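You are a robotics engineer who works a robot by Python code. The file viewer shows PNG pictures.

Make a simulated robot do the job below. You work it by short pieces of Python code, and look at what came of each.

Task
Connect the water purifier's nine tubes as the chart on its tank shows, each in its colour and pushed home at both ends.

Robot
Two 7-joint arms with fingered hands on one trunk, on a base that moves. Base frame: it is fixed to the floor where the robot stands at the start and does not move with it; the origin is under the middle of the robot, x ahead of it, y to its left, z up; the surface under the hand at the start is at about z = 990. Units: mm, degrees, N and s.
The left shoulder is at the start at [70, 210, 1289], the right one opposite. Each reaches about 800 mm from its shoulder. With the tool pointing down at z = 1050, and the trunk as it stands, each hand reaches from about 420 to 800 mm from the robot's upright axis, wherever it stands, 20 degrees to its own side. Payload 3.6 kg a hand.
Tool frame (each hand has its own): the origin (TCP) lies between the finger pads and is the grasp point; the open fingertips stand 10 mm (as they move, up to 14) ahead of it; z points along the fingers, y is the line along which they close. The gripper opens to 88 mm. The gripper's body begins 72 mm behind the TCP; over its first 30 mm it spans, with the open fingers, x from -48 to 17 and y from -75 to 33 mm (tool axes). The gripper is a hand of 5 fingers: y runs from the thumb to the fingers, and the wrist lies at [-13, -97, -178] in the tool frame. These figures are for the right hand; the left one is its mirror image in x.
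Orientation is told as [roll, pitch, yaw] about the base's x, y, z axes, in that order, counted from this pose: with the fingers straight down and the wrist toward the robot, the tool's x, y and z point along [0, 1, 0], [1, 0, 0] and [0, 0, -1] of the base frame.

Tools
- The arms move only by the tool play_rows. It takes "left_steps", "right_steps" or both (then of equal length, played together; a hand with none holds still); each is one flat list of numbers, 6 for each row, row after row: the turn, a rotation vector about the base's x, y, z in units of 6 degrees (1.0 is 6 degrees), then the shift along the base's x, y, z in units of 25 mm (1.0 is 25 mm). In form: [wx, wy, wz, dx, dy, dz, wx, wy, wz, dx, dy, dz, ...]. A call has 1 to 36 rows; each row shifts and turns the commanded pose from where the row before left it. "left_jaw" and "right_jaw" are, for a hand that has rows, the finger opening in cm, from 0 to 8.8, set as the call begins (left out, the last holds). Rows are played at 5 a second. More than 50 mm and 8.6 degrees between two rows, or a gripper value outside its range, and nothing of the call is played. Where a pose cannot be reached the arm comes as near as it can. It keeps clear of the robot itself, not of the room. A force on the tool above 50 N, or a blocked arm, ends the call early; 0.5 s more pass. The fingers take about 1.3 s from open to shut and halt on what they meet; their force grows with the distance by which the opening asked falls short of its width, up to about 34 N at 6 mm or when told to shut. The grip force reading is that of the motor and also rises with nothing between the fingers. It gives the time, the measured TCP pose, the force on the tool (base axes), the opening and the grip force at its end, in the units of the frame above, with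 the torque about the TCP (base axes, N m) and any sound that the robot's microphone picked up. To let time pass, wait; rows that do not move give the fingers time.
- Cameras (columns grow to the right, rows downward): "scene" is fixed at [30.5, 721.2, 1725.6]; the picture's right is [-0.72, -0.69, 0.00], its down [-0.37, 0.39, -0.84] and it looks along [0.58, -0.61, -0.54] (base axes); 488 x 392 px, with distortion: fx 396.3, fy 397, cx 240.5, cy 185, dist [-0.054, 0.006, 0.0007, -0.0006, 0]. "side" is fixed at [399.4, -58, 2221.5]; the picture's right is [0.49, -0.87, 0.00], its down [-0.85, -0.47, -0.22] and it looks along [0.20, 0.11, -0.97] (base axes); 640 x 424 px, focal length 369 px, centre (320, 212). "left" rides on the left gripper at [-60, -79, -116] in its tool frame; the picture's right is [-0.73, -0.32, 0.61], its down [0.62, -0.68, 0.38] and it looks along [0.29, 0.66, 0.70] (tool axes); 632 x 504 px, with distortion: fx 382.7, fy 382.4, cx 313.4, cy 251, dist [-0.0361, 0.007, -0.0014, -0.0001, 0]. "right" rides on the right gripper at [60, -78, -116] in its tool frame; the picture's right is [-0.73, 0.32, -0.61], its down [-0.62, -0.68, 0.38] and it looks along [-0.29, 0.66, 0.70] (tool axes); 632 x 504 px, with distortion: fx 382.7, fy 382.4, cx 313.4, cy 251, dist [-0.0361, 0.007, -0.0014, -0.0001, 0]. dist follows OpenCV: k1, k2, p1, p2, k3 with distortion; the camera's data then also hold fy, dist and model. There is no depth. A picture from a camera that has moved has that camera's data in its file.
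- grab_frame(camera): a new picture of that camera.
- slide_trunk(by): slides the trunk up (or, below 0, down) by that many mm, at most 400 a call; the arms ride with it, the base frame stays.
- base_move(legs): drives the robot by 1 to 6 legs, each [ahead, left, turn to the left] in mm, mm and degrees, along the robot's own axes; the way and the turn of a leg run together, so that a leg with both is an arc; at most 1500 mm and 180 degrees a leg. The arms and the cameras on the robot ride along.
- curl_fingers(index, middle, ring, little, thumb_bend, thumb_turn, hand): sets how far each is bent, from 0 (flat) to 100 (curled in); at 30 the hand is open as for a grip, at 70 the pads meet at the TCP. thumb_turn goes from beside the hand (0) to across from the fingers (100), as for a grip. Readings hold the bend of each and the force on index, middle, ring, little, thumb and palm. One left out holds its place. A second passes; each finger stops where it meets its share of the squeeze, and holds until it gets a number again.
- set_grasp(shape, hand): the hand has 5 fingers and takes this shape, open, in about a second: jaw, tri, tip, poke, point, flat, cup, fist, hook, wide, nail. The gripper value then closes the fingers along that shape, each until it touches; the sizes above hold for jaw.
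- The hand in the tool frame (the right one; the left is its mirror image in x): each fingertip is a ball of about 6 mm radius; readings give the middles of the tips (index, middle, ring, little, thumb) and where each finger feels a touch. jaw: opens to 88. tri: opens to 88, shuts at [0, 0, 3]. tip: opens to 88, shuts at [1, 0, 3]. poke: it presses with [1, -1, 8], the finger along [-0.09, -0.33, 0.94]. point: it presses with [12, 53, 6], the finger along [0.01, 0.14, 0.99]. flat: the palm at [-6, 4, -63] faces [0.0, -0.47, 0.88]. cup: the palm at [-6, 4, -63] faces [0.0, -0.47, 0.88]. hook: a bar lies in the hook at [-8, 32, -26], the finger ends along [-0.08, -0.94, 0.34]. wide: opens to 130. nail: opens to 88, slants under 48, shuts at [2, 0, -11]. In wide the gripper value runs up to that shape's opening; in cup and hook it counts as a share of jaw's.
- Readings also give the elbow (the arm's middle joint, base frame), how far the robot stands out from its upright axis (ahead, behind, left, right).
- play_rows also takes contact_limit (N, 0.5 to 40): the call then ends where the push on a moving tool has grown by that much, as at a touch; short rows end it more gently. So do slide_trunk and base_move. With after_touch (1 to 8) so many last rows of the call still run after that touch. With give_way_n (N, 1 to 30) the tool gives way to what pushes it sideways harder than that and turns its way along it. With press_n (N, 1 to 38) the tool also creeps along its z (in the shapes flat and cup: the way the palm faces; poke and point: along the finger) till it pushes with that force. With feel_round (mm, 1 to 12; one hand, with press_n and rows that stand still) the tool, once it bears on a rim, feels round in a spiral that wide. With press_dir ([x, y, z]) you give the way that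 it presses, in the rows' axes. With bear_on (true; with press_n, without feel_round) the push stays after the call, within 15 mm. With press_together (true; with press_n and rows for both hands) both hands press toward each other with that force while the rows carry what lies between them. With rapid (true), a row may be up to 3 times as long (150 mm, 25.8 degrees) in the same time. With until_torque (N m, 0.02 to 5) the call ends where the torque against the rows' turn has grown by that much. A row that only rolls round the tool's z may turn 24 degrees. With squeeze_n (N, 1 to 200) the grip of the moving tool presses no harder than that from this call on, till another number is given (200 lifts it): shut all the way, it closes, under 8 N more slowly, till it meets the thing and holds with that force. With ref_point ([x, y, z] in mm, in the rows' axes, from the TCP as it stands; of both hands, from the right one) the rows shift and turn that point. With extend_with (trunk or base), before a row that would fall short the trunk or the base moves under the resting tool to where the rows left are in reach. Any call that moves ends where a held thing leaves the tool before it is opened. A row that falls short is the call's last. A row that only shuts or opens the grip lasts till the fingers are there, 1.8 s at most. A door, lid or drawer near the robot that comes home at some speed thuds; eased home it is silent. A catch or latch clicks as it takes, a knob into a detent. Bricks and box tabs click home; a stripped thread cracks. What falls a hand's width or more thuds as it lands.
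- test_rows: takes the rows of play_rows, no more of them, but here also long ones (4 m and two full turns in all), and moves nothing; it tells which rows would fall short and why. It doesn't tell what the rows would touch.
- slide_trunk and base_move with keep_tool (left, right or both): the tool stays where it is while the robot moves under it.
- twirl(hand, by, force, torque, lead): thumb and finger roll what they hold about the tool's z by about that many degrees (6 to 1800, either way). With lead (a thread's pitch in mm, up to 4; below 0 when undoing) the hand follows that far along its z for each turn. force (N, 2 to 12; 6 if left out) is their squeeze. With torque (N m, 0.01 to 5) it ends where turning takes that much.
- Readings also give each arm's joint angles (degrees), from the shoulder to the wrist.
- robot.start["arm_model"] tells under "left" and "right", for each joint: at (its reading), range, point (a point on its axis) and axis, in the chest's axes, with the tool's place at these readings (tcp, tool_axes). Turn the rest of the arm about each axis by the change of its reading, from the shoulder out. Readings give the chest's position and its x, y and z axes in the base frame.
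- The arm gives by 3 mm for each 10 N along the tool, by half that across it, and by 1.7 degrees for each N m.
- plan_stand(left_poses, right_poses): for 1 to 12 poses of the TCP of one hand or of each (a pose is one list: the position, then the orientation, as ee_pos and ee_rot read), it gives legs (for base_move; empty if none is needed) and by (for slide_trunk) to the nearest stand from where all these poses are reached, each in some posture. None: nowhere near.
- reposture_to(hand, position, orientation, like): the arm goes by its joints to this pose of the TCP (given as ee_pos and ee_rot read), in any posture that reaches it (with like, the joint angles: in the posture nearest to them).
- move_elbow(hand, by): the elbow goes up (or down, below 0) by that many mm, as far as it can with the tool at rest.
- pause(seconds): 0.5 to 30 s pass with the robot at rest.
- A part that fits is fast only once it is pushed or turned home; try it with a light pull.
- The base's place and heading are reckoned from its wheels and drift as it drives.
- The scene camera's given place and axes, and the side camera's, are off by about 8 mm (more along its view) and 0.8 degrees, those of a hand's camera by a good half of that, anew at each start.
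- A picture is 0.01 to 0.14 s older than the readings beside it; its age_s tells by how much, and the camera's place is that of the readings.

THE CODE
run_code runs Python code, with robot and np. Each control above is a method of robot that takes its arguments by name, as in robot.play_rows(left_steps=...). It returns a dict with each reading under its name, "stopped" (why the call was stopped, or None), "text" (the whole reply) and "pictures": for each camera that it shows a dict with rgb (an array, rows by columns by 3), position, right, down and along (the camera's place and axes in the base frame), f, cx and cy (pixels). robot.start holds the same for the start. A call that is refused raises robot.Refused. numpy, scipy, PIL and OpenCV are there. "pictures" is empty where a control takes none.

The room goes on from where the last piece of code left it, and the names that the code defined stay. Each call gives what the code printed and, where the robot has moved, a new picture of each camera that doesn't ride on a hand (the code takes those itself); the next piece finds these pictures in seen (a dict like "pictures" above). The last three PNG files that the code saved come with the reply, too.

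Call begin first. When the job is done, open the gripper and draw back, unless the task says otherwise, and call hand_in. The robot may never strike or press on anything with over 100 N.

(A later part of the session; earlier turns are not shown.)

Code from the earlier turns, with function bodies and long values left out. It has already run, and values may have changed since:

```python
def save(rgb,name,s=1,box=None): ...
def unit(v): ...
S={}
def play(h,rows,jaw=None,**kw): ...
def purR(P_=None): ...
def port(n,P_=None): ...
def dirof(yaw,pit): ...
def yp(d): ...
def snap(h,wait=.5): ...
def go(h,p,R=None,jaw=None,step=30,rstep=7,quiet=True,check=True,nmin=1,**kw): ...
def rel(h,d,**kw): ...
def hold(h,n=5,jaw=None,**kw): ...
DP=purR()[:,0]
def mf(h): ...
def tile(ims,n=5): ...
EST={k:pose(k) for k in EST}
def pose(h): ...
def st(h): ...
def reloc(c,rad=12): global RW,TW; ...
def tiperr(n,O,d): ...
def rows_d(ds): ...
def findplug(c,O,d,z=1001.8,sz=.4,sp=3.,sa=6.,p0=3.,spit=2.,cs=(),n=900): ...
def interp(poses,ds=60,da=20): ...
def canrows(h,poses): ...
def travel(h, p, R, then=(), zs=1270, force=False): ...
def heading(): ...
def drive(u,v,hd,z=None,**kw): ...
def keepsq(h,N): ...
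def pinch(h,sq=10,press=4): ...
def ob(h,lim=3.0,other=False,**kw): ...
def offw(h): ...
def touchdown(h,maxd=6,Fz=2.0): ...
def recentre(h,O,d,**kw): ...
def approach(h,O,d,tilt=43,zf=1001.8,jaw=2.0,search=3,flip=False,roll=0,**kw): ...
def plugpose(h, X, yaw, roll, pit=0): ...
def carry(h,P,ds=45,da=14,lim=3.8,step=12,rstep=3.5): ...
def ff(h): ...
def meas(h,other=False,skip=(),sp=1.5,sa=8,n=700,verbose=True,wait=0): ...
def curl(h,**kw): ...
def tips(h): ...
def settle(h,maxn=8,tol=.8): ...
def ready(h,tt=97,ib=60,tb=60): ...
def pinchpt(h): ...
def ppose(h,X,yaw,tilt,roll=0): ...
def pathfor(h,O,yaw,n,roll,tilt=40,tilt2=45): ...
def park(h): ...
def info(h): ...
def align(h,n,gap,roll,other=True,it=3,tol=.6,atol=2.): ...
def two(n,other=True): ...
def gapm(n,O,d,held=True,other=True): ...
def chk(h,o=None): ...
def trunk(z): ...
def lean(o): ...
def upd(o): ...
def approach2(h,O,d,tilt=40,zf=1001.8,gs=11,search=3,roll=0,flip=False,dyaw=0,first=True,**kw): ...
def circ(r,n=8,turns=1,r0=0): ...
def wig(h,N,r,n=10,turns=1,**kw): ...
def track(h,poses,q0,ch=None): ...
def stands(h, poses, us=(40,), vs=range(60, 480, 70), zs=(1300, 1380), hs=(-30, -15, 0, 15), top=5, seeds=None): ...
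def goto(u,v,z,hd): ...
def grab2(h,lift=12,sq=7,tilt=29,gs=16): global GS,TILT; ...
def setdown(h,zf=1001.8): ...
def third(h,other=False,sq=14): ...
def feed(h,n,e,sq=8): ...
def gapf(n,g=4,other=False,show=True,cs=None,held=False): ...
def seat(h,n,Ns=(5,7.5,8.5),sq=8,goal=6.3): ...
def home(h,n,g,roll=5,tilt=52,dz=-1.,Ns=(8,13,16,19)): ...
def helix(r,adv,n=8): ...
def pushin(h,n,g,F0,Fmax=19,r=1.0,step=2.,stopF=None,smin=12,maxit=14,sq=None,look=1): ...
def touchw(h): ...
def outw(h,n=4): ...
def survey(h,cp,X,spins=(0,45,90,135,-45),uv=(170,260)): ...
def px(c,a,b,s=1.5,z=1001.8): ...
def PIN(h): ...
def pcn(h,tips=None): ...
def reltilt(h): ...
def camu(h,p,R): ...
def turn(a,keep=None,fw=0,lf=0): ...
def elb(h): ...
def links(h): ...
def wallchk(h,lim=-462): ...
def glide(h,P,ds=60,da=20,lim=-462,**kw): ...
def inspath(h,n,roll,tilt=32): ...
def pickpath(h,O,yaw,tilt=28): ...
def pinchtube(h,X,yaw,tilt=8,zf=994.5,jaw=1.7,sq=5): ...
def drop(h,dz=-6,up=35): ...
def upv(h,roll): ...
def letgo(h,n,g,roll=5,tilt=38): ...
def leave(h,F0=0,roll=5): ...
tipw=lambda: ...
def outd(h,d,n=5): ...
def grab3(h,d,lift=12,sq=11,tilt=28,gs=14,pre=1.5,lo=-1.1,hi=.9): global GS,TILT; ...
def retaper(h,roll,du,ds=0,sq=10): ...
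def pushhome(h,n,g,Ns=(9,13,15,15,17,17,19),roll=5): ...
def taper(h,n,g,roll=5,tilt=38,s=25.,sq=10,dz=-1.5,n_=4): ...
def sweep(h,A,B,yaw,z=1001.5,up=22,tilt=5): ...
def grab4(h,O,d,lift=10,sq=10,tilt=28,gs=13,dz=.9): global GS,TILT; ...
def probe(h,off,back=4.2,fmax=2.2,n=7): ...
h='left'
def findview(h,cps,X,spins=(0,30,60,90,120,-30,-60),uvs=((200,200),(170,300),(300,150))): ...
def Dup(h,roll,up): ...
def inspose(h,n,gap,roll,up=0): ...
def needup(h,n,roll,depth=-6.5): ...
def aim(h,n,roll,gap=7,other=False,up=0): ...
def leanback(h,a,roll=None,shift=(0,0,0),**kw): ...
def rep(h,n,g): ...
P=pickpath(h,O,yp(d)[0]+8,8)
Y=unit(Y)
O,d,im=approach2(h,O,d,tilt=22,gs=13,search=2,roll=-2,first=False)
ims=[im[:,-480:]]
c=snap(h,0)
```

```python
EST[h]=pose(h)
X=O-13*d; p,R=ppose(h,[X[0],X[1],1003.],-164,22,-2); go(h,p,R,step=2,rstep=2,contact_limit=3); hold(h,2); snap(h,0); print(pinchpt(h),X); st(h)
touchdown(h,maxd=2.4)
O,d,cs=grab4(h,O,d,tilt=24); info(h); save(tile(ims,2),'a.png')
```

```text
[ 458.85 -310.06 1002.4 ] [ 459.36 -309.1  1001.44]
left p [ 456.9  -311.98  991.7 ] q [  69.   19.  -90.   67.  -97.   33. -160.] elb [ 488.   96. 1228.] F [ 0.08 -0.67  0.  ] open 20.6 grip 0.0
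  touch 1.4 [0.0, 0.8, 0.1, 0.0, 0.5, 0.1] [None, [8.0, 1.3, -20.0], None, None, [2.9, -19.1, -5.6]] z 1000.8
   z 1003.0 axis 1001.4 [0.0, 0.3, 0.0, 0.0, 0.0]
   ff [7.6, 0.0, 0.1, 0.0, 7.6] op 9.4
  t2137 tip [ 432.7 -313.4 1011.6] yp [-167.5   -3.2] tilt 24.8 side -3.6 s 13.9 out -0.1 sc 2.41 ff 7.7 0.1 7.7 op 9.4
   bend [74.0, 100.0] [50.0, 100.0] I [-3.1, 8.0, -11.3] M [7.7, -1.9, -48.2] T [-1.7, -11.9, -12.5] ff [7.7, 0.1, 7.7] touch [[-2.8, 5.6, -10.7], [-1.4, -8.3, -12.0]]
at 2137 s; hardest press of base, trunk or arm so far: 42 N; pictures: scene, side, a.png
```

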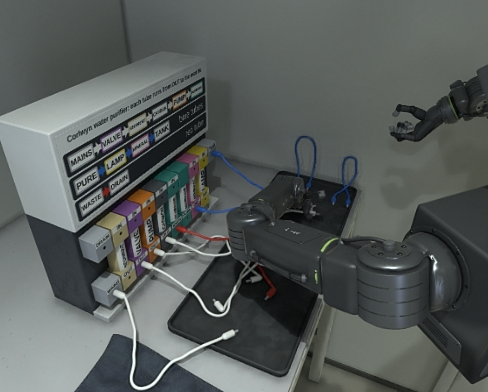

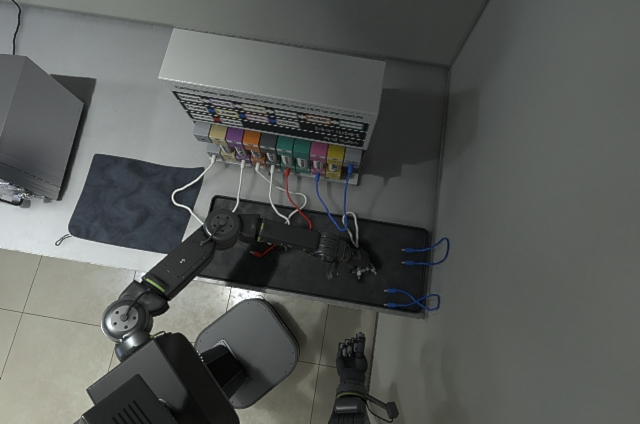

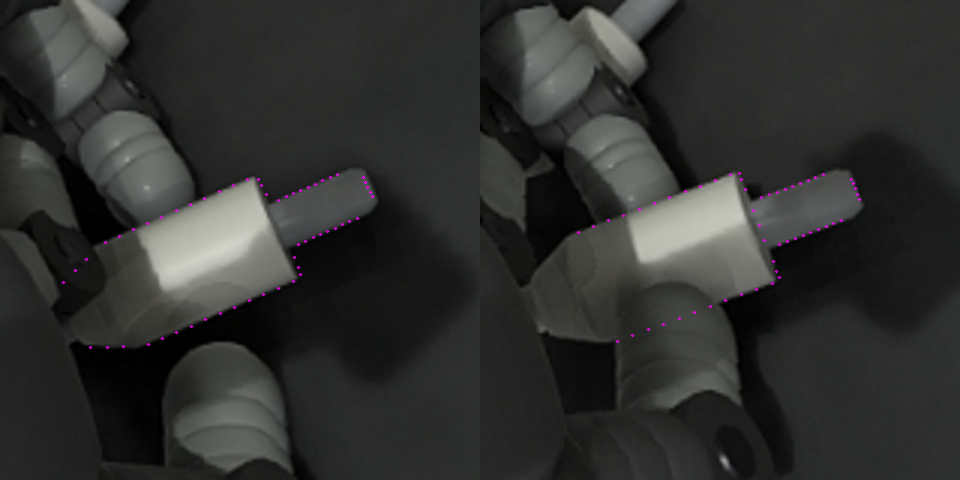

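```python
ims=[]
P=[ppose(h,[450,-305,1070],-152,26,15),ppose(h,[460,-290,1170],-130,28,45),ppose(h,[480,-250,1290],-95,32,68)]
ok,t=canrows(h,P); print(ok,t); assert ok
O,d,cs=carry(h,P,ds=60,da=20,lim=4.)
save(tile(ims,4),'a.png',.5); st(h)
```

```text
True every row is in reach
  t2139 tip [ 429.6 -315.5 1042.4] yp [-160.6    0. ] tilt 24.4 side -2.6 s 14.0 out 0.4 sc 2.39 ff 7.7 0.1 7.5 op 9.1
  t2140 tip [ 427.6 -316.2 1074.8] yp [-151.4    3.4] tilt 22.8 side -0.4 s 13.5 out -0.6 sc 2.34 ff 7.9 0.0 8.0 op 8.7
  t2143 tip [ 435.1 -314.4 1126.8] yp [-135.5   11.1] tilt 15.8 side 0.1 s 13.8 out 0.9 sc 1.90 ff 8.0 0.0 8.1 op 8.3
  t2145 tip [ 450.  -312.2 1176.3] yp [-115.2   14.2] tilt 7.5 side 0.0 s 13.3 out 1.6 sc 1.80 ff 8.0 0.0 7.9 op 8.1
  t2147 tip [ 464.1 -301.3 1225.5] yp [-97.7  26.5] tilt -1.6 side -8.5 s 13.3 out -0.4 sc 1.70 ff 8.5 0.1 8.4 op 9.2
  t2149 tip [ 477.9 -286.3 1262.2] yp [-79.   24.3] tilt -3.8 side -7.5 s 13.2 out 0.4 sc 1.61 ff 8.5 0.0 8.4 op 9.2
  t2151 tip [ 491.7 -270.6 1298.9] yp [-61.8  13.9] tilt -3.6 side -1.0 s 13.6 out 0.7 sc 1.95 ff 8.1 0.1 7.9 op 8.8
left p [ 470.12 -251.61 1287.7 ] q [ 108.   28. -102.   69.  -44.   73.  -79.] elb [ 513.  134. 1410.] F [-1.31  0.79 -0.3 ] open 8.8 grip 10.1
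at 2151 s; hardest press of base, trunk or arm so far: 42 N; pictures: scene, side, a.png
```

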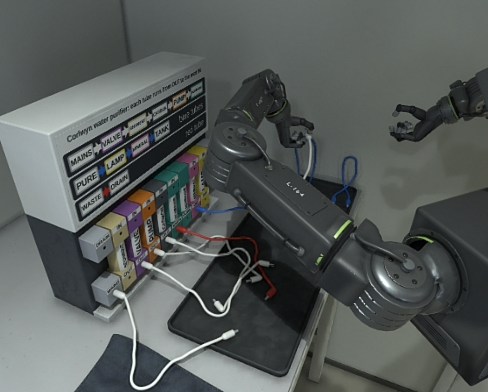

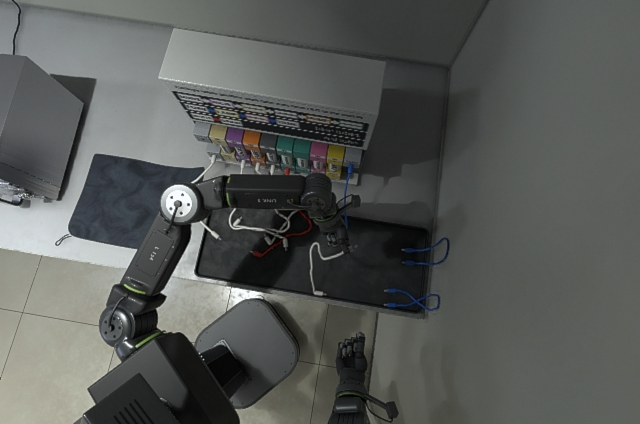

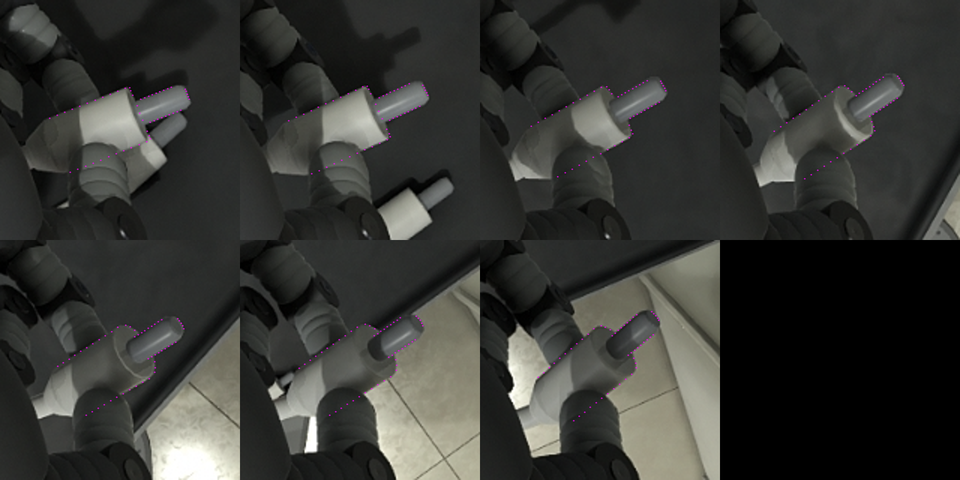

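```python
ims=[]
O,d,cs=carry(h,[ppose(h,[520,-210,1320],-65,32,80)],ds=60,da=20,lim=4.)
print(stands('left',inspath('left','B1',60,34),vs=(200,270,340,410),hs=(-45,-30,-15,0),zs=(1330,1380),top=20))
save(tile(ims,4),'a.png',.5); st(h)
```

```text
t2154 tip [ 519.2 -246.4 1310.8] yp [-43.1  14.3] tilt -6.7 side -4.0 s 13.6 out 1.4 sc 1.78 ff 9.3 0.1 8.8 op 8.8
  t2156 tip [ 544.6 -222.2 1326. ] yp [-29.    8.9] tilt -4.9 side -3.1 s 13.4 out 1.3 sc 1.87 ff 9.2 0.1 8.8 op 8.8
[(38, 40, 200, 1380, -15), (37, 40, 270, 1380, -15), (36, 40, 200, 1330, -15), (35, 40, 340, 1380, -30), (35, 40, 270, 1380, -30), (35, 40, 270, 1330, -15), (34, 40, 410, 1380, -30), (34, 40, 200, 1380, -30), (33, 40, 410, 1330, -30), (33, 40, 200, 1330, -30), (32, 40, 410, 1380, -45), (32, 40, 340, 1330, -30), (32, 40, 270, 1330, -30), (31, 40, 340, 1380, -45), (31, 40, 340, 1330, -15), (29, 40, 270, 1330, -45), (29, 40, 200, 1330, 0), (29, 40, 200, 1330, -45), (28, 40, 410, 1330, -45), (28, 40, 340, 1330, -45)]
left p [ 514.31 -217.25 1318.5 ] q [ 115.   44. -107.   87.  -45.   56.  -49.] elb [ 528.  220. 1423.] F [0.52 0.56 0.  ] open 8.8 grip 10.0
at 2156 s; hardest press of base, trunk or arm so far: 42 N; pictures: scene, side, a.png
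```

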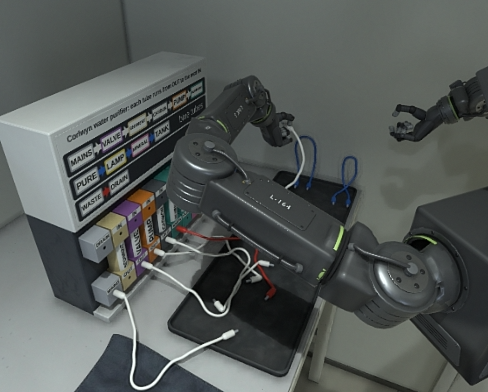

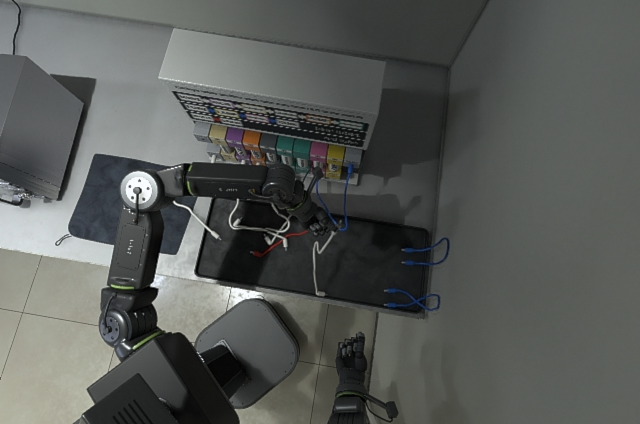

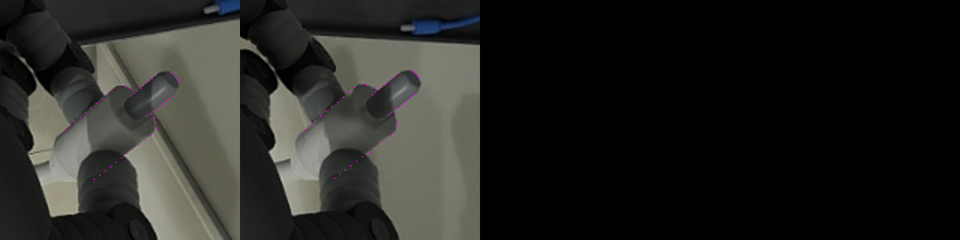

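```python
upd(robot.slide_trunk(by=50.)); EST[h]=pose(h); EST['right']=pose('right'); ob(h,5)
drive(40,410,heading(),contact_limit=15)
O,d,cs=ob(h,5); st(h); save(tile(ims,4),'a.png',.5)
```

```text
t2158 tip [ 545.  -222.7 1376. ] yp [-28.9   9.5] tilt -5.1 side -3.7 s 13.4 out 1.2 sc 1.95 ff 9.4 0.0 8.8 op 8.8
chest [  40.4   400.78 1378.9 ] heading -43.4
  t2164 tip [ 543.9   54.2 1375.9] yp [-28.7   9.6] tilt -5.4 side -3.8 s 13.5 out 0.9 sc 2.03 ff 9.4 0.0 8.8 op 8.8
left p [ 513.3    58.58 1367.7 ] q [ 115.   44. -107.   87.  -44.   56.  -50.] elb [ 525.  495. 1476.] F [ 0.15 -0.16 -0.1 ] open 8.8 grip 10.2
at 2164 s; hardest press of base, trunk or arm so far: 42 N; pictures: scene, side, a.png
```

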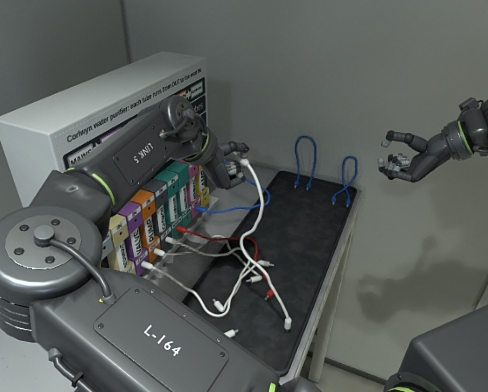

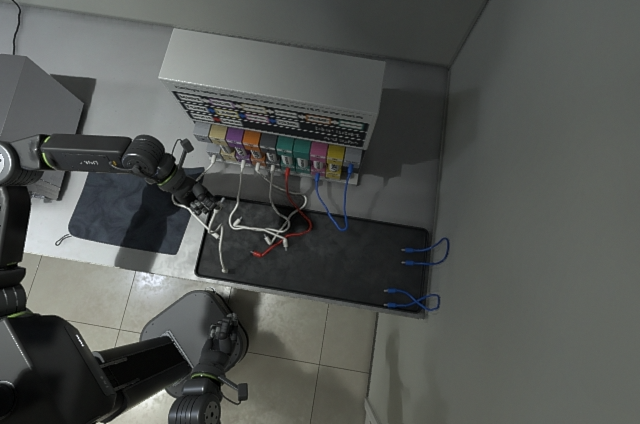

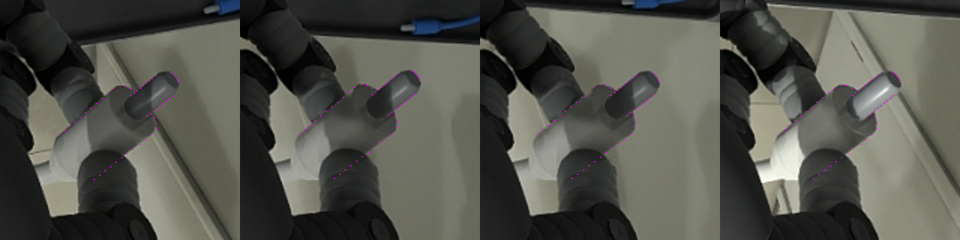

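```python
ims=[]
P=[ppose(h,[545,105,1365],-62,32,80),ppose(h,[555,105,1300],-55,32,78),ppose(h,[600,100,1220],-20,32,72),ppose(h,[620,100,1170],8,32,70)]
ok,t=canrows(h,P); print(ok,t); assert ok
for Pk in P:
    O,d,cs=carry(h,[Pk],ds=60,da=20,lim=4.5); wallchk(h)
save(tile(ims,4),'a.png',.5); st(h)
```

```text
True every row is in reach
  t2166 tip [ 567.9   92.7 1373.1] yp [-25.8  10.3] tilt -5.4 side -4.0 s 13.6 out 0.8 sc 1.98 ff 9.3 0.1 8.8 op 8.8
  t2168 tip [ 574.2   94.9 1338.5] yp [-22.8   9.4] tilt -4.6 side -3.0 s 13.4 out 1.6 sc 1.78 ff 9.2 0.0 8.8 op 8.8
  t2169 tip [ 580.4  102.6 1311.9] yp [-7.7 22.4] tilt -18.0 side -13.5 s 14.6 out 1.1 sc 1.86 ff 9.1 0.0 8.8 op 8.8
  t2171 tip [ 603.8  102.2 1268.5] yp [-1.7 13.6] tilt -5.8 side -4.9 s 13.6 out 0.9 sc 2.01 ff 9.1 0.0 8.8 op 8.8
  t2173 tip [ 625.9  108.8 1226.4] yp [16.1  9.8] tilt -5.2 side 1.1 s 13.9 out 0.8 sc 2.36 ff 8.8 0.0 8.4 op 8.9
  t2175 tip [ 630.3  114.2 1198.7] yp [32.1  8.1] tilt -6.5 side 3.6 s 12.8 out 1.4 sc 1.75 ff 8.8 0.0 8.4 op 8.9
  t2177 tip [ 638.5  117.5 1176.4] yp [41. 10.] tilt -2.5 side 1.1 s 13.0 out 0.6 sc 1.55 ff 9.2 0.0 8.4 op 9.2
left p [ 624.75   91.92 1167.4 ] q [ 103.   36. -121.   99. -124.   55.   68.] elb [ 527.  452. 1424.] F [ 0.56 -0.52 -0.8 ] open 9.2 grip 9.6
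at 2177 s; hardest press of base, trunk or arm so far: 42 N; pictures: scene, side, a.png
```

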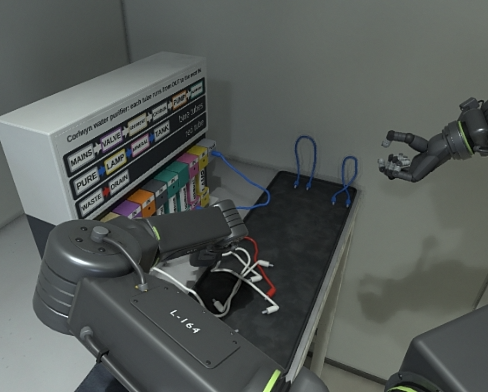

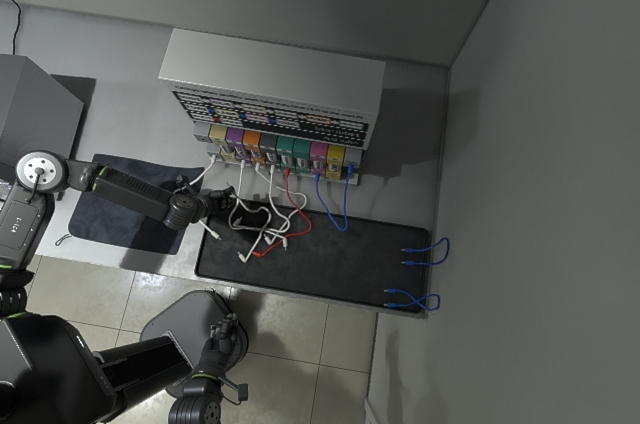

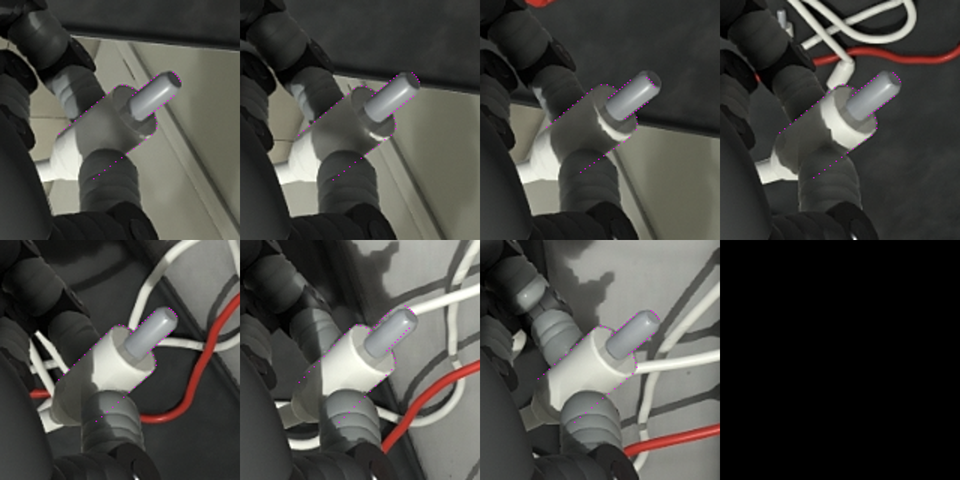

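```python
for X in ([580,158],):
    for yaw in (-15,-30,-45,-60):
        P=[ppose(h,X+[1080],yaw,15,30),ppose(h,X+[1002],yaw,2,0),ppose(h,X+[1020],yaw,28,0),ppose(h,X+[1002],yaw,28,0),ppose(h,X+[1040],yaw,28,25),ppose(h,[680,168,1065],0,30,55),ppose(h,port('B1')-DP*19,-1.4,32,55)]
        r=canrows(h,P); w,Qs,Es=track(h,interp([EST[h]]+P),[103,36,-121,99,-124,55,68])
        print(X,yaw,r[0],r[1][26:100] if not r[0] else '',np.round(w),np.round(Qs[-1][0]))
```

```text
[580, 158] -15 True  [-12.] [  85.   41. -113.   72. -113.   46.   22.]
[580, 158] -30 True  [1.] [  83.   42. -111.   72. -114.   47.   22.]
[580, 158] -45 True  [3.] [  82.   42. -109.   72. -115.   48.   21.]
[580, 158] -60 True  [6.] [  81.   42. -107.   72. -116.   49.   21.]
at 2179 s; hardest press of base, trunk or arm so far: 42 N; pictures: scene, side
```

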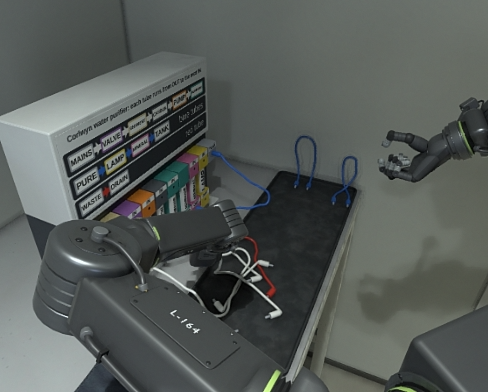

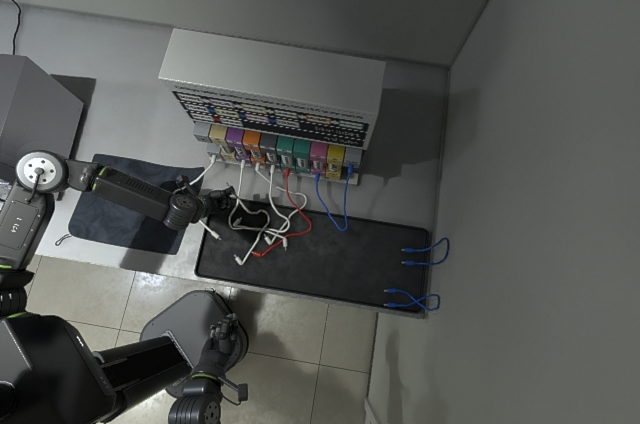

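```python
ims=[]
P=[ppose(h,[600,140,1090],-25,18,35),ppose(h,[585,150,1025],-35,0,4)]
O,d,cs=carry(h,P,ds=60,da=20,lim=4.5); wallchk(h)
save(cs[0]['rgb'],'b.png',1.5); st(h)
```

```text
t2180 tip [ 634.2  124.  1157.2] yp [28.2 24.5] tilt -10.2 side -5.1 s 12.8 out 0.9 sc 1.84 ff 9.2 0.0 8.5 op 9.3
  t2182 tip [ 631.7  132.6 1128.7] yp [ 9.4 26.1] tilt -10.0 side -3.4 s 12.7 out 0.6 sc 2.54 ff 9.0 0.0 8.5 op 9.3
  t2185 tip [ 620.1  136.5 1101.8] yp [-7.5 25.6] tilt -12.8 side -1.5 s 12.8 out 0.1 sc 2.52 ff 9.1 0.0 8.5 op 9.4
  t2186 tip [ 614.6  134.9 1069.2] yp [-20.5  22.7] tilt -14.7 side -0.0 s 13.6 out -0.4 sc 2.34 ff 8.5 0.1 8.1 op 9.4
  t2188 tip [ 608.   138.3 1035.2] yp [-27.2  16.5] tilt -17.2 side 6.4 s 13.5 out 0.2 sc 2.03 ff 8.3 0.0 8.1 op 9.4
left p [ 584.53  151.57 1016.6 ] q [  91.   13. -132.   64.  -88.   81.  -30.] elb [ 486.  332. 1362.] F [-0.38 -0.18  0.  ] open 9.4 grip 9.7
at 2188 s; hardest press of base, trunk or arm so far: 42 N; pictures: scene, side, b.png
```

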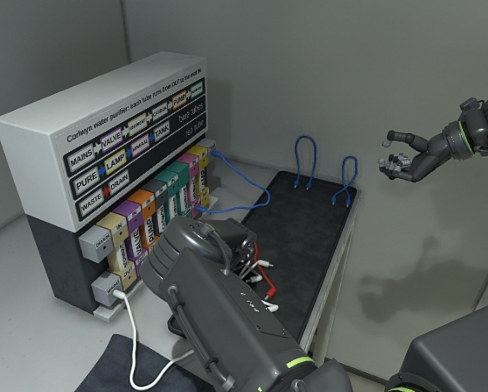

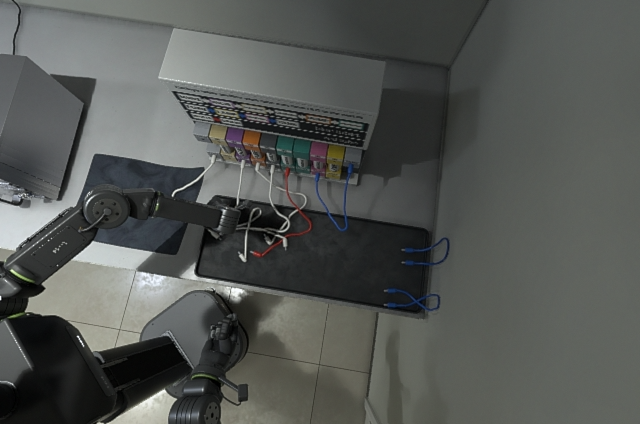

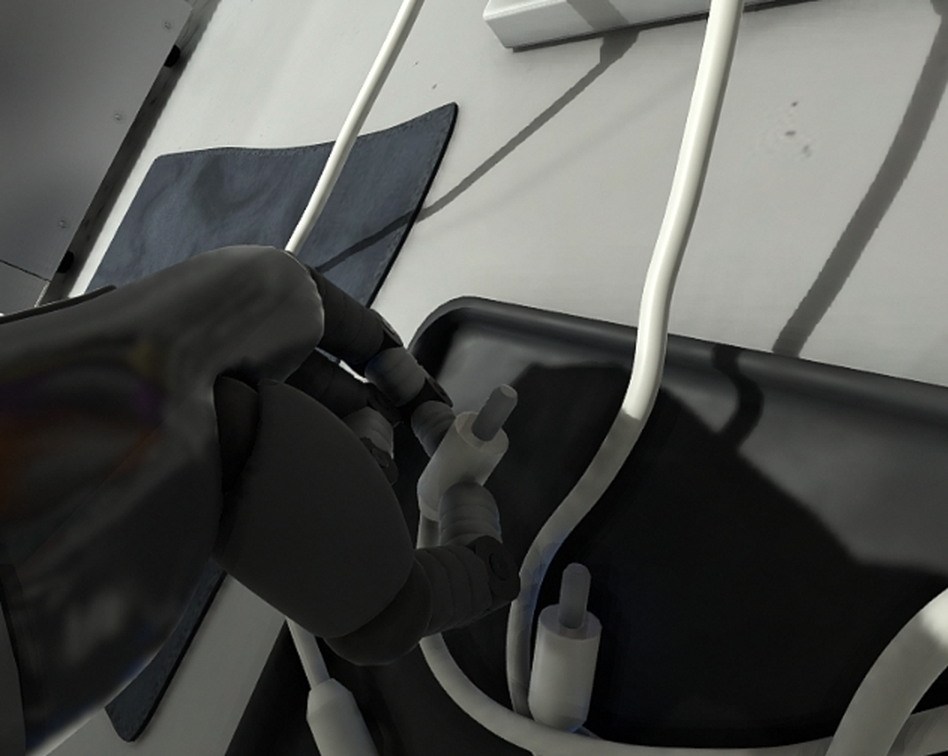

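```python
p,R=ppose(h,[588,152,1003.5],-35,4,2); go(h,p,R,step=3,rstep=2,contact_limit=3); O,d,cs=ob(h,5,sa=14,n=1500)
hold(h,5,jaw=2.2,squeeze_n=20); EST[h]=pose(h); rel(h,[0,0,22],step=6,contact_limit=6)
p,R=ppose(h,[565,165,1040],-35,26,2); go(h,p,R,step=8,rstep=4)
c=snap(h); reloc(c); save(c['rgb'],'b.png',1.5); st(h)
```

```text
t2192 tip [ 611.6  138.3 1009.8] yp [-26.3  12.6] tilt -9.0 side 8.2 s 14.6 out -0.4 sc 2.50 ff 9.5 0.0 9.4 op 8.2
reloc: too few holes ['B1']
left p [ 566.32  162.73 1031.2 ] q [  98.   13. -140.   90. -107.   77.   12.] elb [ 485.  338. 1399.] F [-0.49 -0.78  0.1 ] open 23.1 grip 0.1
at 2198 s; hardest press of base, trunk or arm so far: 42 N; pictures: scene, side, b.png
```

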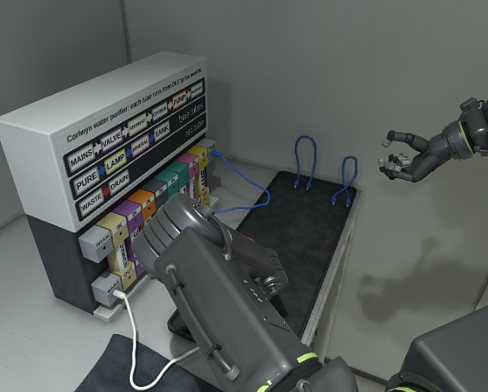

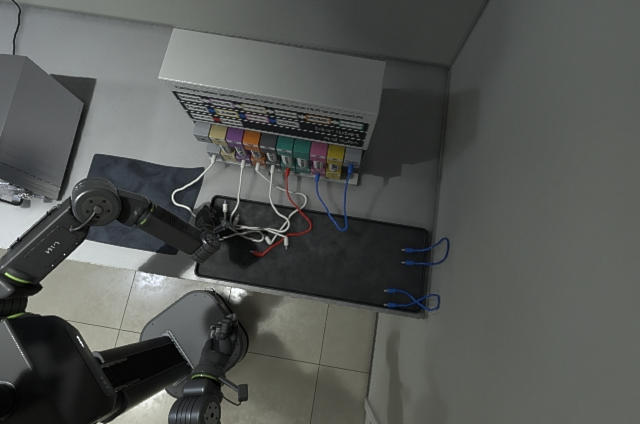

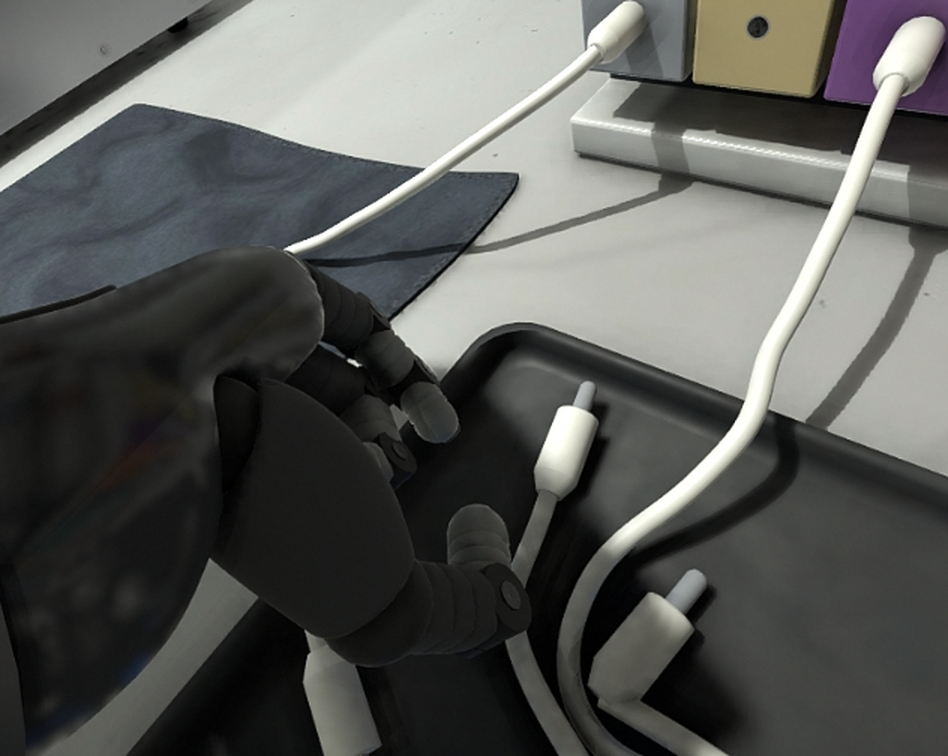

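```python
Ow4,dw4=px(c,(578,420),(547,497))
glide(h,[ppose(h,[570,150,1130],-40,30,30)])
park('left'); print(elb('left'))
drive(40,440,-5,1380,contact_limit=15); print(elb('left'))
h='right'
p,R=findview(h,[(500,100,1330),(480,60,1340),(500,0,1360)],[750,80,1150])
glide(h,[(p,R)]); c=snap(h); reloc(c); save(c['rgb'],'a.png',1.5); st(h)
```

```text
px [ 609.6  159.6 1001.8] 11
[ 507.97  632.86 1435.7 ]
chest [  41.37  441.94 1379.7 ] heading -4.6
[ 262.75  915.09 1436.3 ]
view (500, 100, 1330) (200, 200) 0 [ 582.   53. 1210.]
reloc 8 [ 1.02  7.56  0.67  0.04 -0.01 -0.02] res 0.07 chest [  43.18  450.07 1380.6 ]
right p [ 582.95   60.97 1209.4 ] q [  76.   78.  -81.  111. -131.   44.  -92.] elb [ 156.  -63. 1361.] F [-0.4  -1.13  0.4 ] open 22.4 grip 0.1
at 2218 s; hardest press of base, trunk or arm so far: 42 N; pictures: scene, side, a.png
```

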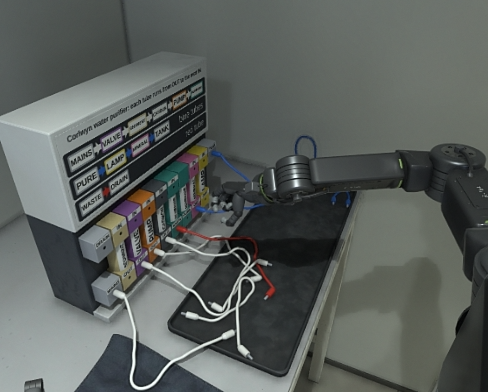

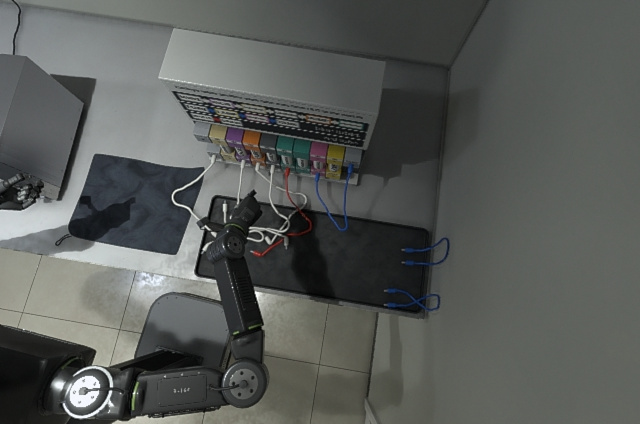

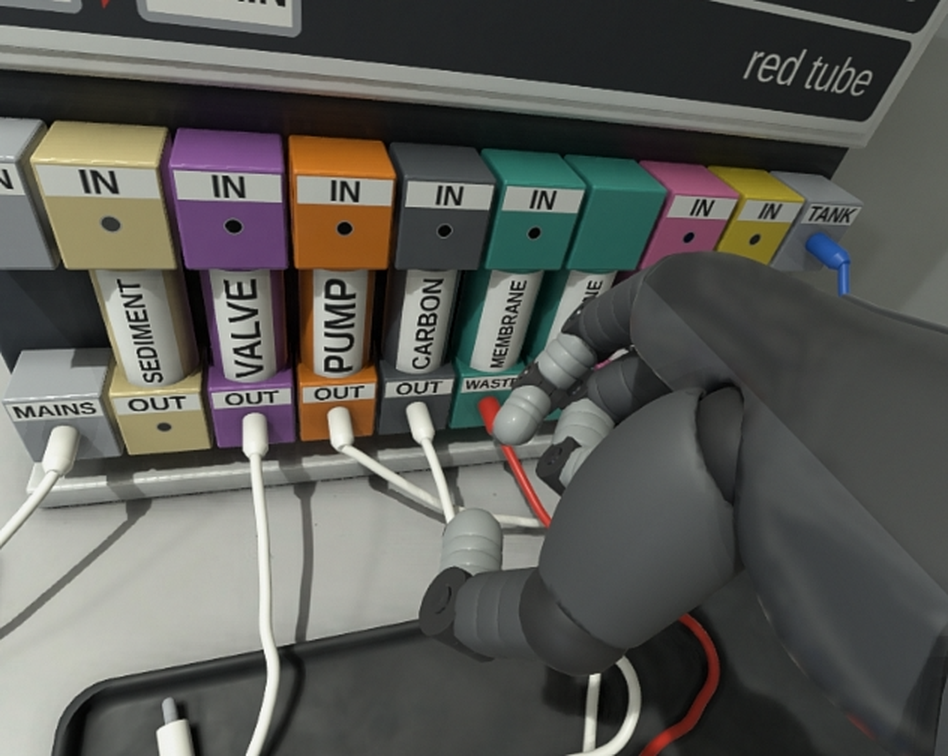

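```python
O=np.array([610,167,1001.8]); d=dirof(10,3); hold(h,3,jaw=2.0,squeeze_n=20)
P=pickpath(h,O,12,28); n='B1'; roll=15
then=[P[1],ppose(h,[650,168,1050],5,28,roll)]+inspath(h,n,roll)
print(canrows(h,[P[0]]+then))
travel(h,*P[0],then=then,zs=1200); st(h)
O,d,im=approach2(h,O,d,tilt=28,gs=13,search=3)
ims=[im[:,-480:]]; info(h); c=snap(h,0); save(c['rgb'],'b.png',1.5)
```

```text
(True, 'every row is in reach')
right p [ 599.63  164.91 1102.5 ] q [ 102.   37. -131.  105. -133.   76.  -14.] elb [ 337.   49. 1418.] F [-0.4  -1.13 -0.4 ] open 19.9 grip 0.1
  plug [ 611.82  167.93 1002.44] [11.5  5.8] score 2.69
  plug [ 612.23  165.88 1002.44] [11.   4.2] score 2.39
STOPPED: stopped in row 5 (right hand): the force on the tool changed by as much as was asked; the 
  touch 1.4 [0.1, 0.0, 0.0, 0.0, 0.1, 0.0] None z 1005.1
  plug [ 611.92  167.58 1002.37] [11.4  4.4] score 2.51
   bend [71.0, 93.0] [50.0, 100.0] I [1.6, 16.0, -10.2] M [-7.1, -2.8, -38.9] T [2.5, -17.0, -11.1] ff [0.0, 0.0, 0.0] touch []
at 2232 s; hardest press of base, trunk or arm so far: 42 N; pictures: scene, side, b.png
```

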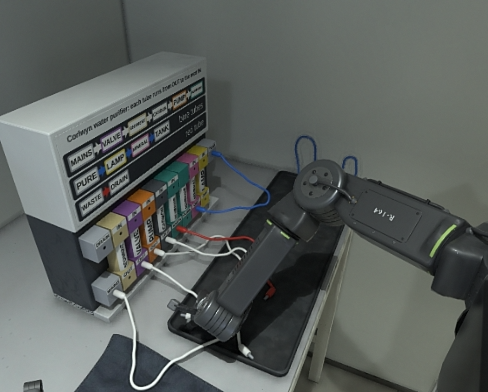

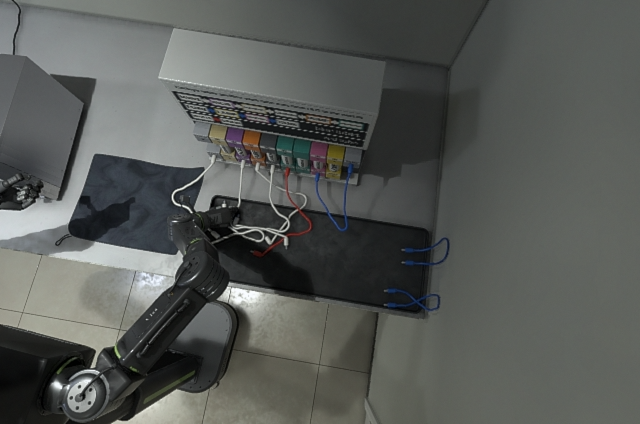

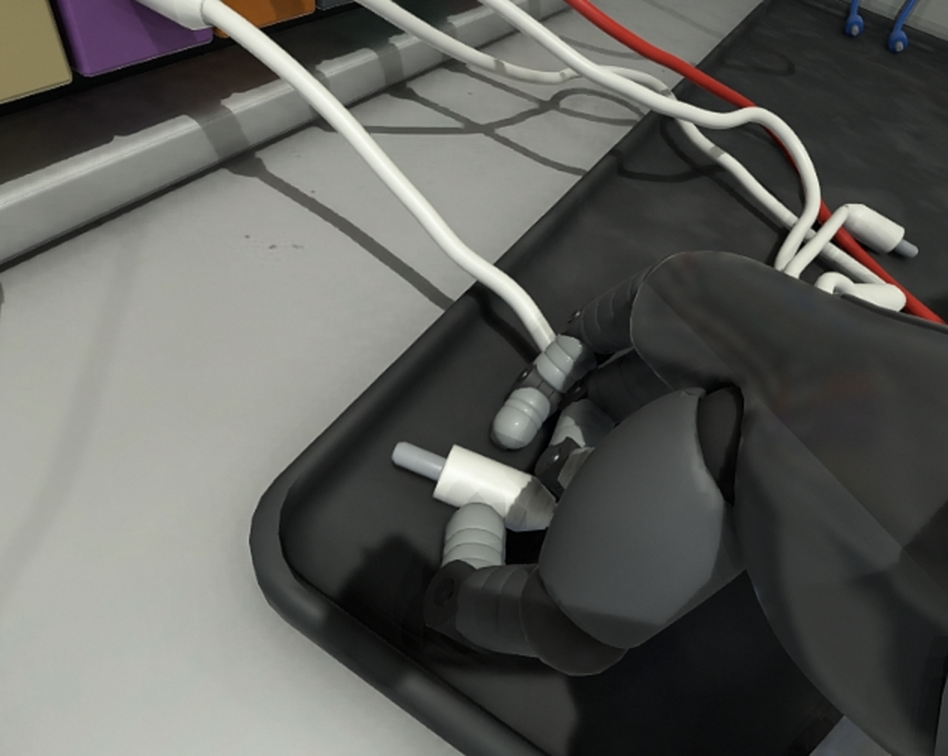

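```python
X=O-13*d; p,R=ppose(h,[X[0],X[1],1003.],11,23,0); go(h,p+[0,0,2],R,step=2,rstep=2,contact_limit=4); go(h,p,R,step=1,contact_limit=3); hold(h,3); snap(h,0); print(pinchpt(h),X,mf(h)); info(h)
touchdown(h,maxd=1.6)
O,d,cs=grab4(h,O,d,tilt=23); info(h); save(tile(ims,2),'a.png')
```

```text
[ 599.14  166.22 1002.72] [ 599.22  165.01 1001.36] [0.12 0.38 0.29]
   bend [71.0, 93.0] [50.0, 100.0] I [1.6, 16.0, -10.2] M [-7.1, -2.8, -38.9] T [2.5, -17.0, -11.1] ff [0.1, 0.0, 0.2] touch []
  touch 0.4 [0.0, 0.0, 0.1, 0.0, 0.1, 0.1] None z 1000.3
   z 1003.0 axis 1001.4 [0.1, 0.0, 0.0, 0.0, 0.0]
   ff [9.4, 0.2, 0.1, 0.0, 9.1] op 7.7
  t2242 tip [ 625.1  173.3 1012.2] yp [11.4 -0.4] tilt 23.4 side -0.4 s 12.6 out 0.1 sc 2.52 ff 9.1 0.1 8.9 op 7.5
   bend [74.0, 100.0] [50.0, 100.0] I [4.3, 8.4, -10.1] M [-6.8, -1.7, -49.2] T [2.2, -11.7, -10.8] ff [9.1, 0.1, 8.9] touch [[3.7, 5.3, -9.4], [1.9, -8.4, -11.6]]
at 2242 s; hardest press of base, trunk or arm so far: 42 N; pictures: scene, side, a.png
```

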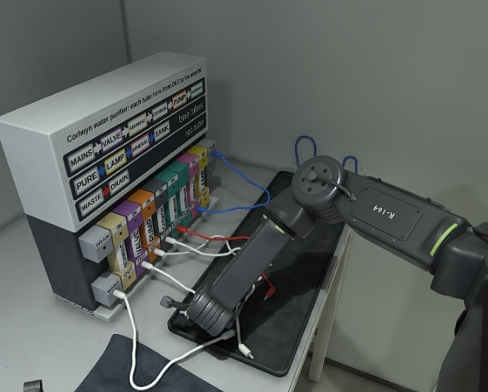

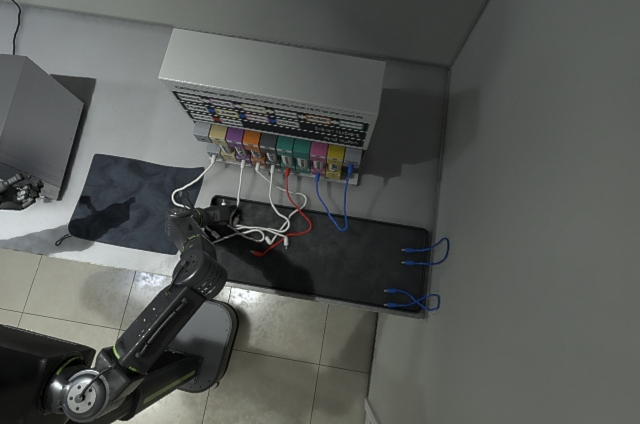

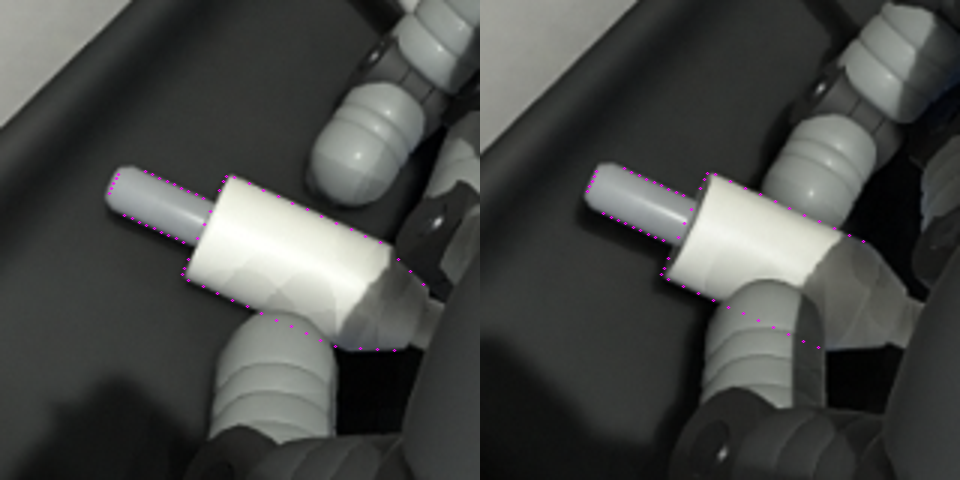

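```python
def aim2(h,n,roll,tw=None,gap=14):
    tw=tw or (32 if n[0]=='B' else 24)
    up=max(0,tw-reltilt(h)); p,R=inspose(h,n,gap+6,roll,up); go(h,p,R,step=8,rstep=3); hold(h,2); O,d,cs=ob(h,6,sp=1,sa=5,n=1200)
    up=max(0,tw-reltilt(h)); p,R=inspose(h,n,gap,roll,up); go(h,p,R,step=4,rstep=2); hold(h,2); E=[]
    for k in range(2):
        O,d,cs=ob(h,6,sp=.8,sa=3,n=1200); E.append(tiperr(n,O,d)); hold(h,1)
    e=np.mean(E,0); U=upv(h,roll); up=np.degrees(np.arcsin(d@U)); S['up']=up; Rp=purR()
    print('  aim',np.round(e,1),'up %.1f side %.1f'%(up,np.degrees(np.arcsin(d@np.cross(U,DP)))),'cam u %.1f'%camu(h,*EST[h]))
    play(h,rows_d([Rp@np.array([-e[0]-7,-e[1],-e[2]])/3]*3)+[[0]*6]*2); return up
ims=[]
O,d,cs=carry(h,[ppose(h,[620,168,1045],8,28,8),ppose(h,[685,170,1060],0,31,roll)],ds=60,da=20,lim=4.5)
up=aim2(h,n,roll)
adv=feed(h,n,np.array([-7,0,0]),sq=10); print('adv',adv,camu(h,*pose(h)))
c=snap(h,0); save(c['rgb'],'b.png',3,box=(180,220,420,400)); info(h); save(tile(ims,4),'a.png',.6)
```

```text
t2244 tip [ 643.5  173.7 1049.6] yp [10.1  9.8] tilt 18.6 side -3.5 s 12.1 out 1.1 sc 1.89 ff 9.2 0.0 9.1 op 7.0
  t2245 tip [ 677.3  173.2 1056.6] yp [3.9 6.2] tilt 23.6 side -1.0 s 12.6 out 0.5 sc 1.23 ff 9.1 0.0 9.0 op 7.0
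  t2246 tip [ 711.3  171.4 1062.4] yp [-1.3  7.1] tilt 23.7 side -0.8 s 12.6 out 0.8 sc 1.59 ff 9.2 0.0 8.9 op 7.0
  t2248 tip [ 737.5  170.5 1060.4] yp [-3.4  8.5] tilt 23.4 side -0.8 s 12.9 out 1.1 sc 1.63 ff 9.1 0.0 9.0 op 7.0
  t2249 tip [ 741.8  170.1 1060.7] yp [-3.8  8.6] tilt 23.3 side -0.5 s 12.8 out 1.5 sc 1.54 ff 9.2 0.1 9.1 op 7.0
  t2250 tip [ 741.8  170.1 1060.5] yp [-3.6  8.6] tilt 23.3 side -0.7 s 12.8 out 1.7 sc 1.56 ff 9.2 0.0 8.9 op 7.0
  aim [-14.5  -0.5   0. ] up 8.9 side 0.1 cam u -47.0
   adv -0.6 [-0.1  0.5 -0.1]
   adv 0.8 [-0.9  0.4 -0.5]
   adv 2.2 [-1.2 -0.1 -1.1]
   adv 3.6 [-2.8 -0.1 -1.8]
adv 3.5999999999999996 -28.847673286732245
   bend [74.0, 100.0] [50.0, 100.0] I [3.5, 8.9, -9.9] M [-6.8, -1.7, -49.2] T [2.7, -11.6, -11.4] ff [10.7, 0.0, 9.7] touch [[3.9, 5.1, -9.0], [1.5, -8.1, -10.1]]
at 2258 s; hardest press of base, trunk or arm so far: 42 N; pictures: scene, side, b.png, a.png
```

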